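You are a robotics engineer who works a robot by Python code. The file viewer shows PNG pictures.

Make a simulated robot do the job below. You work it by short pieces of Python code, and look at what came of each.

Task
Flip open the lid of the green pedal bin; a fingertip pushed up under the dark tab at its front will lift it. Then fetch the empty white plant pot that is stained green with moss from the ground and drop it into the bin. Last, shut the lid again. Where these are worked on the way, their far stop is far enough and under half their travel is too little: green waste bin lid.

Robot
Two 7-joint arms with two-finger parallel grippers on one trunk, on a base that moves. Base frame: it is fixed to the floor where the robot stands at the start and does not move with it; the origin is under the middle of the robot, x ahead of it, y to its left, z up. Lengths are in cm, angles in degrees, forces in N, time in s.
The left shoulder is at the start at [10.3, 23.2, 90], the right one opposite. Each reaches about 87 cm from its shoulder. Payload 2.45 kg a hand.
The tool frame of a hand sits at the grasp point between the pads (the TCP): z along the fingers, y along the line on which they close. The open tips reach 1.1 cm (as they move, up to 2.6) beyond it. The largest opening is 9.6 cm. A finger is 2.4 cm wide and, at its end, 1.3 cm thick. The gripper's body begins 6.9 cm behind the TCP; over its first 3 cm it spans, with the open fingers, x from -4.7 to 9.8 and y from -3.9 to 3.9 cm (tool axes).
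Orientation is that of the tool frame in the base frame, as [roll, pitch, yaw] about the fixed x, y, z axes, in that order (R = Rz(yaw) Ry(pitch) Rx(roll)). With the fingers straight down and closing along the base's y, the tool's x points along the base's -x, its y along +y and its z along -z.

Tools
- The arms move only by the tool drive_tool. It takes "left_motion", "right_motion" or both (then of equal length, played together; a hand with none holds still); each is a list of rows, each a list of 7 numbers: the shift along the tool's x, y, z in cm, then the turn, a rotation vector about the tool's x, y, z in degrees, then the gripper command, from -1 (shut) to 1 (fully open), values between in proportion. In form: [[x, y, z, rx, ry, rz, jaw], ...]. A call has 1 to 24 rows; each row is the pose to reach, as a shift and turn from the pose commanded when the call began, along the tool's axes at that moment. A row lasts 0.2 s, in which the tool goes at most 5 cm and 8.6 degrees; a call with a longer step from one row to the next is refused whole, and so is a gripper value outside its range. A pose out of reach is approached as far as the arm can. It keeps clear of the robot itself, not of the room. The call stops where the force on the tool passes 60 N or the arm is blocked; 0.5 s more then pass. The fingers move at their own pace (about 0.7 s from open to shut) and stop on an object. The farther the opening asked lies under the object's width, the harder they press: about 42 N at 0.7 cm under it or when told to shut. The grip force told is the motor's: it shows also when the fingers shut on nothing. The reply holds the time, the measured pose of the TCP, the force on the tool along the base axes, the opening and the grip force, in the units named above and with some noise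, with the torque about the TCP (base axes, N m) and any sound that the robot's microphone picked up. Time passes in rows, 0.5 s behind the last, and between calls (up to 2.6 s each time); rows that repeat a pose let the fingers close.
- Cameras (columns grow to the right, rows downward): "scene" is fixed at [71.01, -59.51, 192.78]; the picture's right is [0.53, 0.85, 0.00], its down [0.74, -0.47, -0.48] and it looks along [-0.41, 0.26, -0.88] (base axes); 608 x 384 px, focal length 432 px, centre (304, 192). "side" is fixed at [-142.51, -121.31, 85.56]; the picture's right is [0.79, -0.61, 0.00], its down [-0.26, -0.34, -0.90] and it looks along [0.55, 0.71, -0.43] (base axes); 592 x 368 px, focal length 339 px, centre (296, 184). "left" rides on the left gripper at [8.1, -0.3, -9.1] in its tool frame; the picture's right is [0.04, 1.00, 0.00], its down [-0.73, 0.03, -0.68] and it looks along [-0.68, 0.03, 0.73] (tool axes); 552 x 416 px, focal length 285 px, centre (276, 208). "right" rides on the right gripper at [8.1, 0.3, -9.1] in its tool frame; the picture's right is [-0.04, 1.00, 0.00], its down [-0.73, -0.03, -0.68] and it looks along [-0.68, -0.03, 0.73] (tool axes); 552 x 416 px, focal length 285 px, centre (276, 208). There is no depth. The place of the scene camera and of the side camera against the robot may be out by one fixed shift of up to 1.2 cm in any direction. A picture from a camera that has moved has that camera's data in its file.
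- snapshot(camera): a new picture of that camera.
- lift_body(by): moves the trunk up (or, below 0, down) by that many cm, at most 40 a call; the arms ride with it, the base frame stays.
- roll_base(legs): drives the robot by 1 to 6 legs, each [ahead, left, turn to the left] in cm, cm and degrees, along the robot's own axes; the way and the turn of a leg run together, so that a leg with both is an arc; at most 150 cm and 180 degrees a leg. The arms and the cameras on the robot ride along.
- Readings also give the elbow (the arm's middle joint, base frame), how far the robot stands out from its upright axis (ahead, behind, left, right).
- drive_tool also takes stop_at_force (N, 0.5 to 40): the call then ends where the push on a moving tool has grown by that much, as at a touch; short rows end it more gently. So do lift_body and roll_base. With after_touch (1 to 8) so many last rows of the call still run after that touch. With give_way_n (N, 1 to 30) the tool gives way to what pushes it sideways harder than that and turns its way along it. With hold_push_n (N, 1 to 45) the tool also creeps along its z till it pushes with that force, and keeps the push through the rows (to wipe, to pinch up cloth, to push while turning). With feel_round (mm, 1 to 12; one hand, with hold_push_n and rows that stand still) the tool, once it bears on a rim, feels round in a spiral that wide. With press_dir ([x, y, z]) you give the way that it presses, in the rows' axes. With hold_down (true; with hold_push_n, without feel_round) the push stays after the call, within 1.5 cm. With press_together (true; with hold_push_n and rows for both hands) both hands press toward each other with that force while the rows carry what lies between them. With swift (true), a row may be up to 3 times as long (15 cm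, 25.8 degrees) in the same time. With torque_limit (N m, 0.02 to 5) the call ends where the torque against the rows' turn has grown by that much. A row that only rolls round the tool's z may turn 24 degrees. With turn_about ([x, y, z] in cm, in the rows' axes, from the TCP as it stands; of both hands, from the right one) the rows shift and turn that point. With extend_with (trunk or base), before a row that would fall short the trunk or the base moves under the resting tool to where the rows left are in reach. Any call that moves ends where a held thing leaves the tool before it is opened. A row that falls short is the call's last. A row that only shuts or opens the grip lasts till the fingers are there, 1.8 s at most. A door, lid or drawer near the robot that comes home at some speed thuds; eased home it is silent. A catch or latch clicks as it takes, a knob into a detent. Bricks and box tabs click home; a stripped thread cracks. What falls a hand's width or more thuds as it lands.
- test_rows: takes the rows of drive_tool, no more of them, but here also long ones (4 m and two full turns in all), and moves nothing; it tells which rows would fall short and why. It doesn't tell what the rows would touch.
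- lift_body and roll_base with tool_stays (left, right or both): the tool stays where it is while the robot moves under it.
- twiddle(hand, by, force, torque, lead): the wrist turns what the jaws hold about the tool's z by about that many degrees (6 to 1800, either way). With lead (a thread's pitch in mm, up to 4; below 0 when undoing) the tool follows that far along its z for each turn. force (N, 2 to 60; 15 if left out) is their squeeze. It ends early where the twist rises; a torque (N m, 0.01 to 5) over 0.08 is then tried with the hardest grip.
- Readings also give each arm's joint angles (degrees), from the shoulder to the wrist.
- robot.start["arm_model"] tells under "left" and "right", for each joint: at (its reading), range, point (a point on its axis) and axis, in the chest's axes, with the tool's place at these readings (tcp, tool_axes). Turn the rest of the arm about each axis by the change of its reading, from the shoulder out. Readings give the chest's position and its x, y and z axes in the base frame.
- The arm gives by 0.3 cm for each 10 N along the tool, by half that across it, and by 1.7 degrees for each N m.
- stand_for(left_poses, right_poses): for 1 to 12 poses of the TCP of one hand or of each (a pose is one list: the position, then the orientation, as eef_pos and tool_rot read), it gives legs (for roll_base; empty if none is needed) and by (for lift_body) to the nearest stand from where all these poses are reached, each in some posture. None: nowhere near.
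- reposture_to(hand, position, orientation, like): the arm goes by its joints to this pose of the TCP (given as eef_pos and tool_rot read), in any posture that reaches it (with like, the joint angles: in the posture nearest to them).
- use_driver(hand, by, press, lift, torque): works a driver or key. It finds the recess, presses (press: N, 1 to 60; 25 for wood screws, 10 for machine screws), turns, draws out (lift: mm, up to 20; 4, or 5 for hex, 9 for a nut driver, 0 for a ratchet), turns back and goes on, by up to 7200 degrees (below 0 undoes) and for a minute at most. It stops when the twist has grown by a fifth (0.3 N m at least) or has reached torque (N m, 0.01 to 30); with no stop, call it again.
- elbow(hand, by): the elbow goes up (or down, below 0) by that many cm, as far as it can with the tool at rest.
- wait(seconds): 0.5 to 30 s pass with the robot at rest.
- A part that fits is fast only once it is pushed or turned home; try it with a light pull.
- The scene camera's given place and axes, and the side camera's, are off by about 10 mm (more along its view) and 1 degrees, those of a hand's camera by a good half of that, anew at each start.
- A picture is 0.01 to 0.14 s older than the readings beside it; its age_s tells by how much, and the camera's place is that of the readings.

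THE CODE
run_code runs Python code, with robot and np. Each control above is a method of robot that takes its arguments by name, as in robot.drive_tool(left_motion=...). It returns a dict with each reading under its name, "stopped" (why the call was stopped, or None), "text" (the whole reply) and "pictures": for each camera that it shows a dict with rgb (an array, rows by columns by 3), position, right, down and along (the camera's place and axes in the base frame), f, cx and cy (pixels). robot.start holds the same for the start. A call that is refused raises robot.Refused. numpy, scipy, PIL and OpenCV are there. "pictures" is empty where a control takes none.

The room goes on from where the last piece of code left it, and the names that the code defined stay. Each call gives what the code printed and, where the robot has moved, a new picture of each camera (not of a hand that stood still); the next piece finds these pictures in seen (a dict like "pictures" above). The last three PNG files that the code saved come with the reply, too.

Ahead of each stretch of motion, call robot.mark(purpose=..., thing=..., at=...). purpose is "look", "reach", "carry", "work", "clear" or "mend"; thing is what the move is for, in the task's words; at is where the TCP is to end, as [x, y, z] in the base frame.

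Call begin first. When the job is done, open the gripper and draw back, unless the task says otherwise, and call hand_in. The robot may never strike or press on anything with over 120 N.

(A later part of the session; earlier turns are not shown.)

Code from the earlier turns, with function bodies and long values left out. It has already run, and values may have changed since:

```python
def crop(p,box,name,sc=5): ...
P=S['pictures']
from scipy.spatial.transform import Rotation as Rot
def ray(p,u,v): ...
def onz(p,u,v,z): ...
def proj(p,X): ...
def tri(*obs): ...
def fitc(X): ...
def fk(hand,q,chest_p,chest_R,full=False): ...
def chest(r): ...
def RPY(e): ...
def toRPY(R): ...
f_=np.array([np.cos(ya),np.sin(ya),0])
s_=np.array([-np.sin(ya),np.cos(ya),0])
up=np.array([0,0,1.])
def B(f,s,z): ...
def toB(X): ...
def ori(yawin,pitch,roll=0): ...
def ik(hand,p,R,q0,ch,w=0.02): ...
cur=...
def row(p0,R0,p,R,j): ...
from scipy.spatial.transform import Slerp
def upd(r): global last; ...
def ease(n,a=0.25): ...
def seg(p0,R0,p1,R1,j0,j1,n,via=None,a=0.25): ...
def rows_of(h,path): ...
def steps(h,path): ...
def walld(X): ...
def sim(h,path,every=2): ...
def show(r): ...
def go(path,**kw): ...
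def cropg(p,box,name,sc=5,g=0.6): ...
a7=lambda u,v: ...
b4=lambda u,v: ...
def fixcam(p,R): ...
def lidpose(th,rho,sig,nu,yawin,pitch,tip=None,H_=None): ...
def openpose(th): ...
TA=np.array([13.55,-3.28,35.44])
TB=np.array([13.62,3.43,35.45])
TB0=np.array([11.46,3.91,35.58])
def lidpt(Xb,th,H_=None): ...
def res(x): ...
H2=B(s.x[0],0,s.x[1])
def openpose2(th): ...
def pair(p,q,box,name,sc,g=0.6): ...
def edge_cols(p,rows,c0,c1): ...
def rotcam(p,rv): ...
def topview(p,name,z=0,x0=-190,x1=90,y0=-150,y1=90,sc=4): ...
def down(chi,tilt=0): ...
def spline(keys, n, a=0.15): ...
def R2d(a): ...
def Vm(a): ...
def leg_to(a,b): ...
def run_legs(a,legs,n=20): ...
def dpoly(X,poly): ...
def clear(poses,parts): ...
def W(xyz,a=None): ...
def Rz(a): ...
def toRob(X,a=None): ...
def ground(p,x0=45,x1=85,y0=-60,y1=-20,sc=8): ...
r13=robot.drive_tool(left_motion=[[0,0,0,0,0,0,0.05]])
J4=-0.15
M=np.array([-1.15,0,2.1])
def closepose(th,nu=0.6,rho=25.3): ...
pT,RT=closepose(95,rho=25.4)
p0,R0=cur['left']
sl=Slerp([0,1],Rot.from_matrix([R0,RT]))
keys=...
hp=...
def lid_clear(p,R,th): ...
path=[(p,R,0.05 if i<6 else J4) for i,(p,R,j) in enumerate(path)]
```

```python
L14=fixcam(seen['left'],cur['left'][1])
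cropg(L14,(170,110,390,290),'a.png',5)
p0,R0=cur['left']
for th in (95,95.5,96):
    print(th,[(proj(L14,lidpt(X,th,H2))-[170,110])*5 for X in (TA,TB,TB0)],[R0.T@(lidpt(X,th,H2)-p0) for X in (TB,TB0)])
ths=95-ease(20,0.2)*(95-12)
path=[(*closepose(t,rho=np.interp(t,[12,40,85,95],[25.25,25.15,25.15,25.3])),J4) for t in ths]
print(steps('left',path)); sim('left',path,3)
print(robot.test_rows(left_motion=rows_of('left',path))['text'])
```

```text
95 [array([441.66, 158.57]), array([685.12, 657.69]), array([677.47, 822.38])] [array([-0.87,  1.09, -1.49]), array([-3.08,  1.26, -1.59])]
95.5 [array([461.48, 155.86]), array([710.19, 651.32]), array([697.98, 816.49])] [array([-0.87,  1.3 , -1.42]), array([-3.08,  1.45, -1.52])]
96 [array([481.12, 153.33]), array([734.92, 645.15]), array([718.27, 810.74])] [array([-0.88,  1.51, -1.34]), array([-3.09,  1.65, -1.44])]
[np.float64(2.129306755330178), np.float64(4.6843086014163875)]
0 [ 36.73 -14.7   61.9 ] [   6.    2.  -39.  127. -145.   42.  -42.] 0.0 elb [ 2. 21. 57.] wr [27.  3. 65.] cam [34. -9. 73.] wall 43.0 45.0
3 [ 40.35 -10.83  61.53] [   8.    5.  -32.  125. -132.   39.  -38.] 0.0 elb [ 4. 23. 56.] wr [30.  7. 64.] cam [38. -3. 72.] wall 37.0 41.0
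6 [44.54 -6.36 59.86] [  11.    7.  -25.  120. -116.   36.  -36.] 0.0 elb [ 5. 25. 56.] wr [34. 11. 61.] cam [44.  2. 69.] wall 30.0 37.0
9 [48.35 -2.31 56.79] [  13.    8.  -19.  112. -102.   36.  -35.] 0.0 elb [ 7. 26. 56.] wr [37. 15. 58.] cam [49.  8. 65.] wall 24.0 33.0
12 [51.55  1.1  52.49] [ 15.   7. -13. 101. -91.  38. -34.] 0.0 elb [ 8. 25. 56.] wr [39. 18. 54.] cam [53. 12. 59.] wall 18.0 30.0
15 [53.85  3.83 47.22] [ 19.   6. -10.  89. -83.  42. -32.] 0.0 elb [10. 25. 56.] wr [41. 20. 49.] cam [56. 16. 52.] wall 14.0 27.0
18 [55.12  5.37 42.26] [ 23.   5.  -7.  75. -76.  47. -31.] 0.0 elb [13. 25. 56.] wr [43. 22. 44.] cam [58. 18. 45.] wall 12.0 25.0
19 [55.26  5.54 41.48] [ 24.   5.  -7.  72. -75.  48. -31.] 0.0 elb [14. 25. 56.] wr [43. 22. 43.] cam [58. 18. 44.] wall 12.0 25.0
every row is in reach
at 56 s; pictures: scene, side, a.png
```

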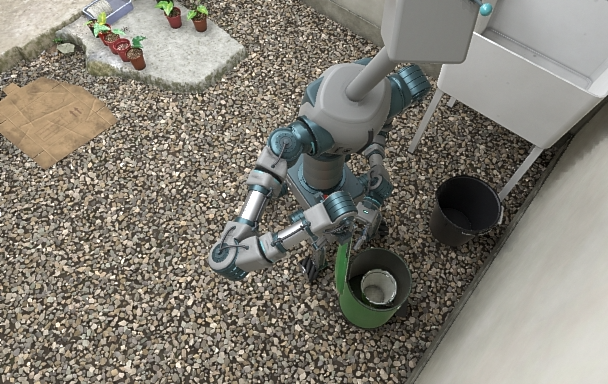

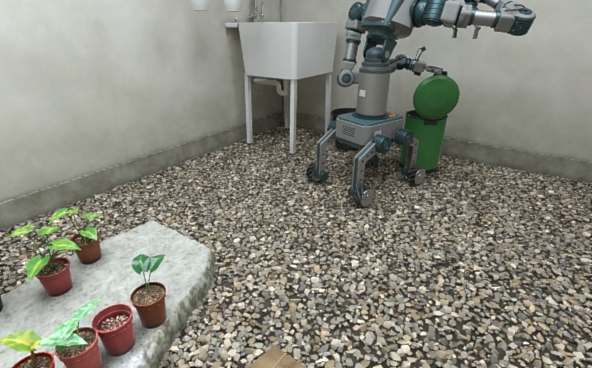

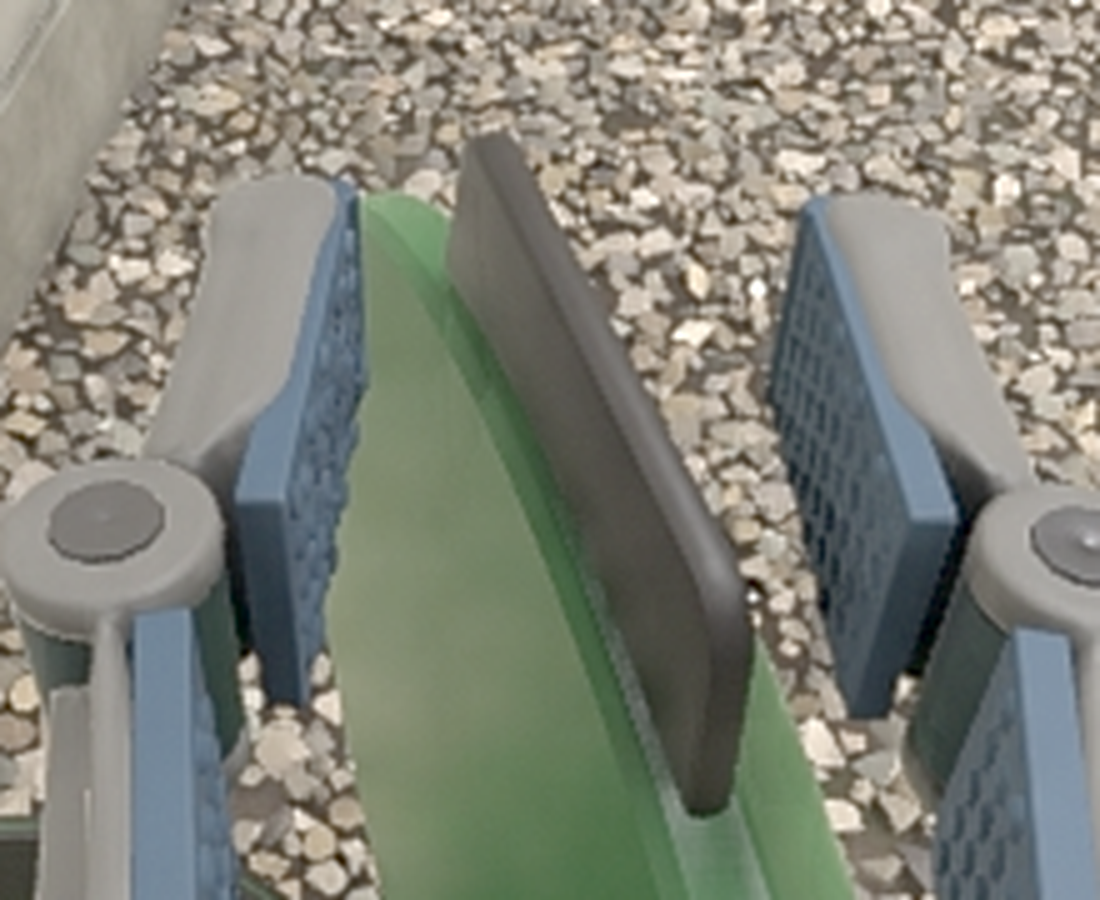

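```python
ths=95-ease(17,0.25)*(95-12)
path=[(*closepose(t,rho=np.interp(t,[12,40,95],[25.2,25.12,25.15])),J4) for t in ths]
robot.mark(purpose='work',thing='green waste bin lid',at=[float(x) for x in closepose(0)[0]])
r15=go(path)
```

```text
stopped None
time 59.5
left_eef_pos [55.03, 5.55, 41.49]
left_tool_rot [95.5, -11.8, 35.7]
left_ft_force [0.4, -0.3, -1.9]
left_torque [-0.03, 0.0, 0.01]
left_finger_gap 4.07
left_grip_force 0.4
left_joint angles [23.3, 6.5, -8.3, 74.5, -74.3, 47.0, -30.5]
left_elbow [13.34, 25.65, 55.71]
right_eef_pos [38.54, -25.38, 79.31]
robot x, y, heading [0.05, -1.54, -0.4]
chest position [9.04, -1.54, 90.72]
trunk travel left (down, up) [-7.5, 49.1]
stands out [57.7, 30.0, 32.4, 58.6]
>> left joints allow a turn about the tool's z of: [140.0, -280.0]
at 59 s; pictures: scene, left, side
```

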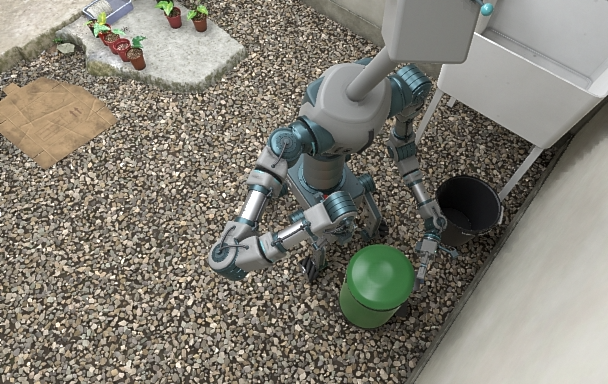

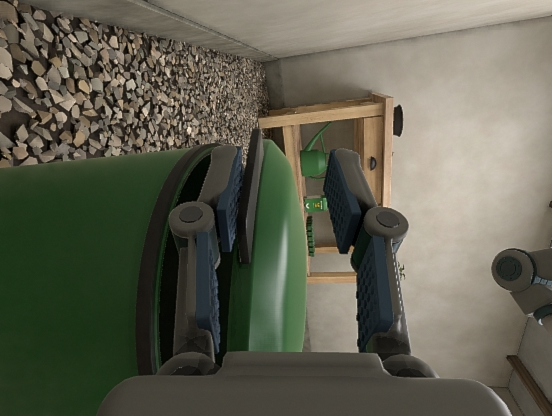

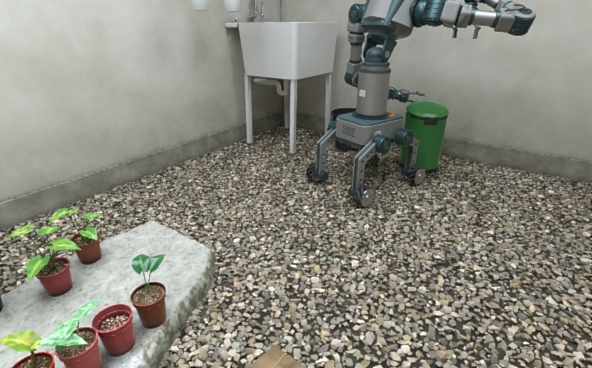

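```python
ths=[10.5,8.6,6.8,5.2,3.9,2.7,1.5,0.5]
path=[(*closepose(t,rho=25.25),J4) for t in ths]
print([toB(p+R@np.array([-1.15,-2.05,2.1])) for p,R,j in path])
r16=go(path)
```

```text
[array([12.57,  0.26, 38.4 ]), array([12.67,  0.3 , 37.57]), array([12.73,  0.34, 36.77]), array([12.77,  0.37, 36.07]), array([12.78,  0.4 , 35.49]), array([12.78,  0.42, 34.96]), array([12.77,  0.44, 34.43]), array([12.76,  0.46, 33.99])]
stopped None
time 61.3
left_eef_pos [55.61, 6.29, 36.31]
left_tool_rot [94.9, -0.3, 34.6]
left_ft_force [0.1, -0.4, 1.2]
left_torque [0.01, 0.01, 0.0]
left_finger_gap 4.07
left_grip_force 0.0
left_joint angles [30.3, 4.9, -6.6, 55.1, -67.6, 54.8, -33.0]
left_elbow [17.62, 24.31, 56.42]
right_eef_pos [38.53, -25.38, 79.31]
robot x, y, heading [0.05, -1.54, -0.4]
chest position [9.05, -1.54, 90.73]
trunk travel left (down, up) [-7.5, 49.1]
stands out [58.1, 30.0, 31.2, 58.7]
>> left joints allow a turn about the tool's z of: [140.0, -250.0]
>> heard: thud
at 61 s; pictures: scene, left, side
```

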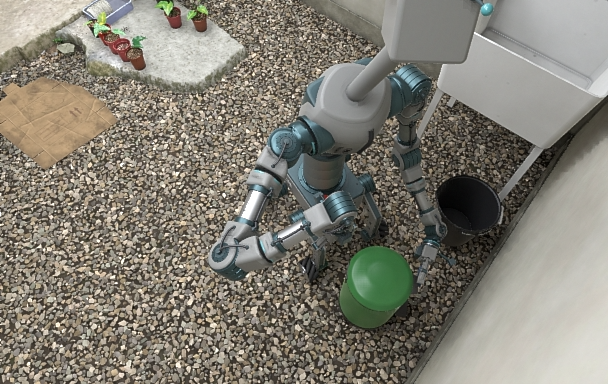

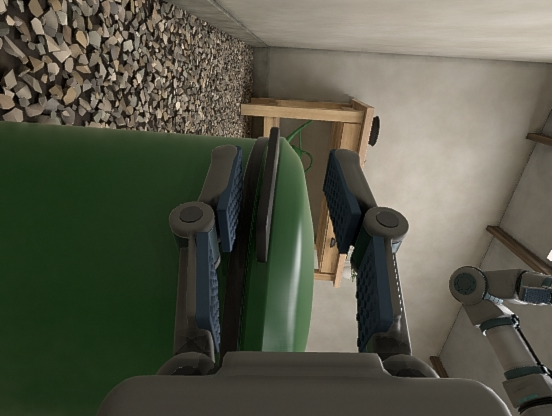

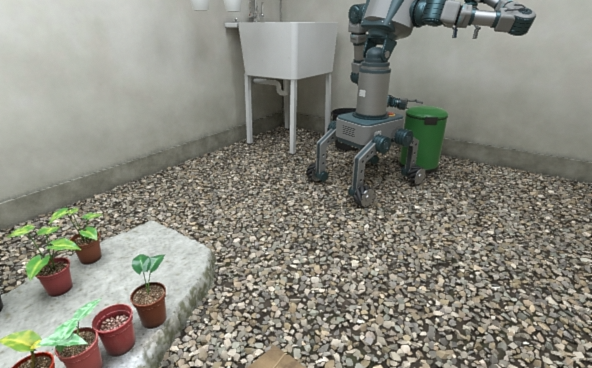

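```python
L16=fixcam(seen['left'],cur['left'][1])
cropg(L16,(170,110,390,290),'a.png',5)
for th in (0,1):
    print(th,[(proj(L16,lidpt(X,th,H2))-[170,110])*5 for X in (TA,TB,TB0)])
p0,R0=cur['left']
pe=np.array([46.5,16,50.])
keys=[(0,p0,R0,J4),(2.5,p0+4.5*s_+1.6*f_,R0,J4),(5,p0+9*s_+1.8*f_+3.5*up,R0,J4),(9,pe,R0,J4)]
path=spline(keys,10,0.25)
path=[(p,R,J4 if i<5 else 1) for i,(p,R,j) in enumerate(path)]
print(steps('left',path)); sim('left',path,2)
print([toB(p+R@np.array([-1.15,-2.05,2.1])) for p,R,j in path])
print(robot.test_rows(left_motion=rows_of('left',path))['text'])
```

```text
0 [array([542.44,  97.91]), array([473.35, 617.55]), array([485.36, 780.51])]
1 [array([583.45, 101.45]), array([528.12, 622.85]), array([530.03, 785.09])]
[np.float64(2.9725489487903056), np.float64(1.1017750492674875e-14)]
0 [55.27  7.17 36.31] [ 31.   6.  -6.  53. -67.  56. -34.] 0.0 elb [18. 25. 57.] wr [44. 24. 38.] cam [59. 20. 37.] wall 11.0 23.0
2 [53.54 10.41 36.31] [ 28.   9.  -5.  57. -66.  58. -33.] 0.0 elb [16. 27. 56.] wr [42. 27. 38.] cam [57. 23. 37.] wall 11.0 24.0
4 [50.91 13.32 38.88] [ 21.  13.  -4.  69. -66.  57. -26.] 0.0 elb [12. 29. 56.] wr [39. 30. 41.] cam [54. 26. 40.] wall 13.0 26.0
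6 [48.65 14.99 43.16] [ 13.  17.  -3.  83. -66.  54. -18.] 0.0 elb [ 8. 32. 57.] wr [37. 32. 45.] cam [52. 28. 44.] wall 14.0 27.0
8 [46.88 15.92 48.51] [  8.  21.  -2.  97. -68.  51.  -9.] 0.0 elb [ 4. 34. 59.] wr [35. 33. 50.] cam [50. 28. 49.] wall 16.0 29.0
9 [46.5 16.  50. ] [  6.  22.  -1. 101. -68.  49.  -7.] 0.0 elb [ 4. 35. 59.] wr [35. 33. 52.] cam [50. 29. 51.] wall 16.0 29.0
[array([13.18,  1.44, 34.08]), array([13.81,  3.05, 34.08]), array([14.33,  4.93, 34.08]), array([14.6 ,  6.89, 34.83]), array([14.63,  8.83, 36.66]), array([14.47, 10.32, 38.62]), array([14.28, 11.63, 40.93]), array([14.04, 12.77, 43.66]), array([13.74, 13.55, 46.28]), array([13.54, 13.88, 47.77])]
every row is in reach
at 61 s; pictures: scene, side, a.png
```

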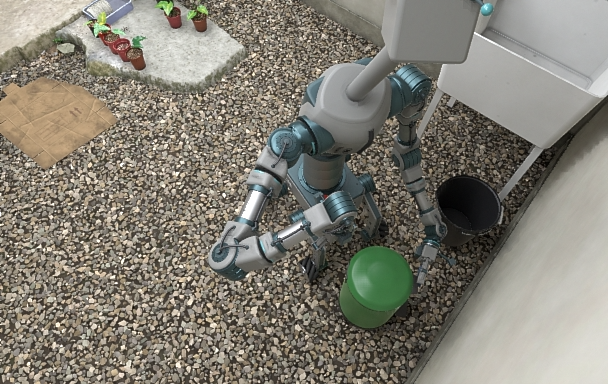

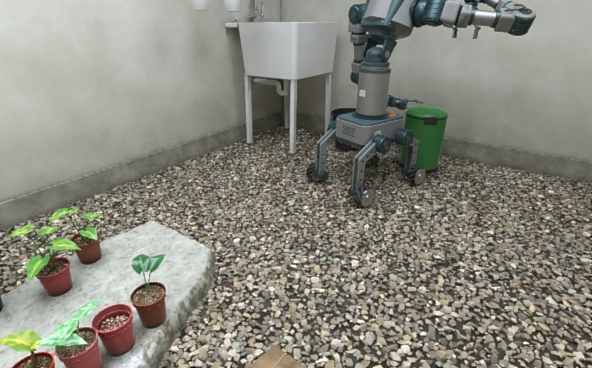

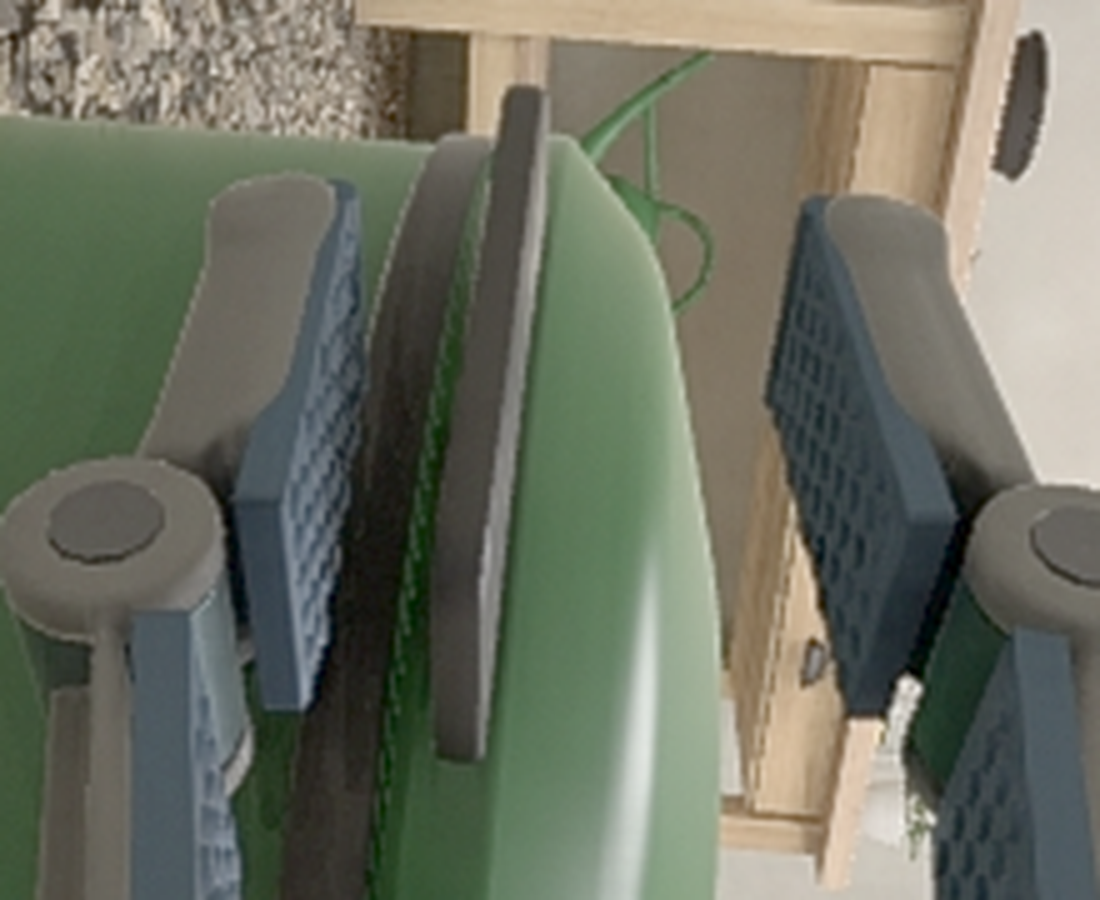

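```python
robot.mark(purpose='clear',thing='green waste bin lid',at=[float(x) for x in pe])
r17=go(path)
```

```text
stopped None
time 63.9
left_eef_pos [46.39, 15.81, 49.75]
left_tool_rot [95.4, -0.5, 34.8]
left_ft_force [0.1, 0.3, -0.4]
left_torque [0.01, 0.04, 0.0]
left_finger_gap 9.6
left_grip_force 0.1
left_joint angles [5.3, 22.0, -0.5, 102.7, -70.2, 49.3, -5.5]
left_elbow [3.28, 34.82, 58.9]
right_eef_pos [38.53, -25.34, 79.34]
robot x, y, heading [0.05, -1.54, -0.4]
chest position [9.09, -1.47, 90.62]
trunk travel left (down, up) [-7.5, 49.1]
stands out [48.9, 30.0, 42.5, 58.6]
>> left joints allow a turn about the tool's z of: [170.0, -270.0]
at 64 s; pictures: scene, left, side
```

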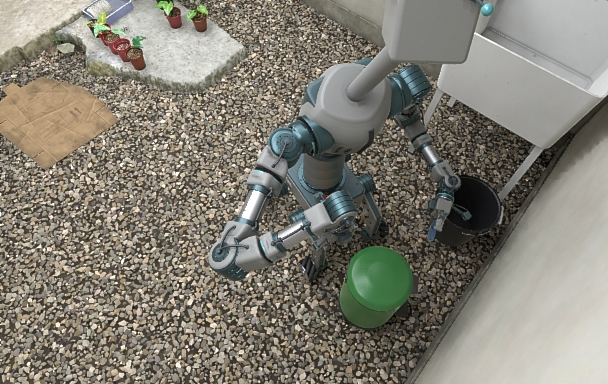

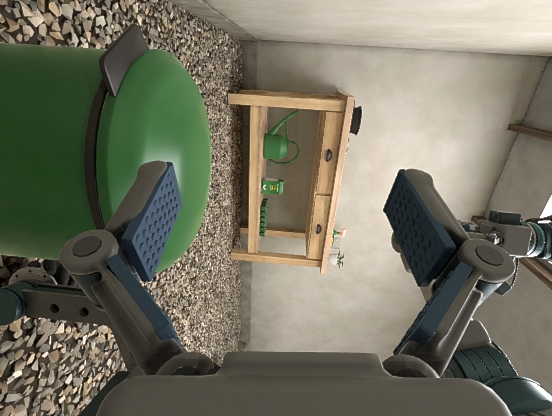

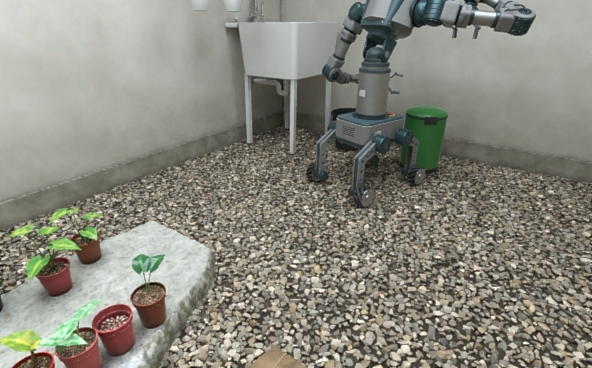

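```python
pair(P['scene'],seen['scene'],(0,0,260,180),'a.png',2,1)
pair(P['scene'],seen['scene'],(325,160,525,340),'b.png',3,0.8)
pair(P['side'],seen['side'],(0,190,320,368),'c.png',2,1)
```

```text
at 64 s; pictures: a.png, b.png, c.png
```

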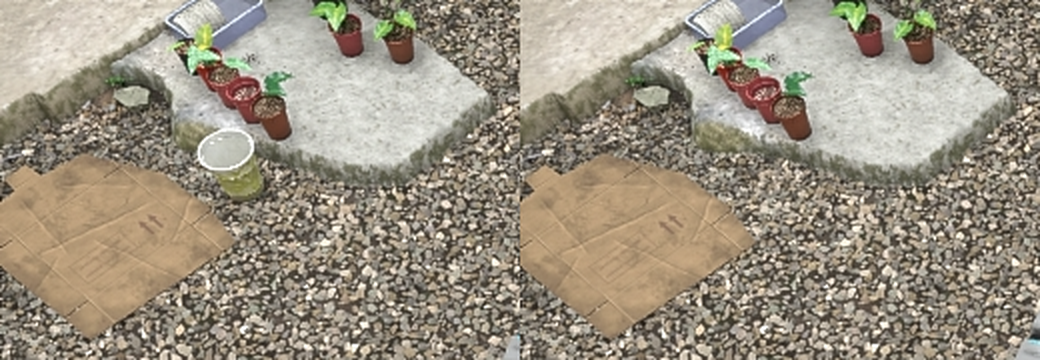

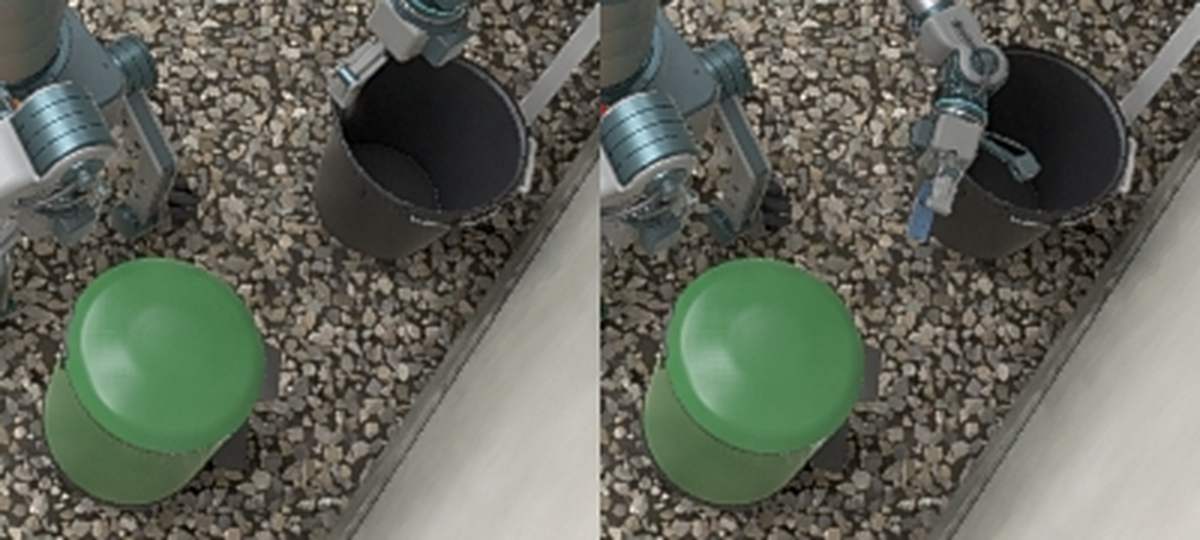

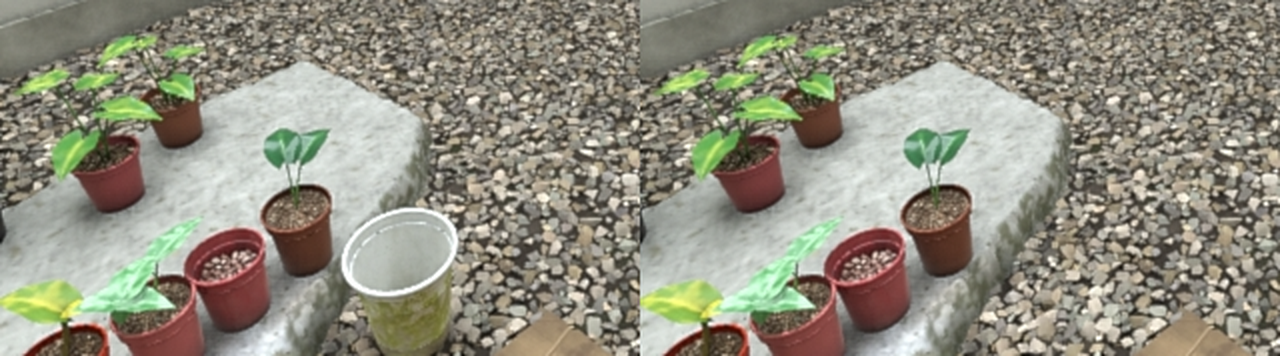

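Request:
hand_in()

```text
Handed in.
```

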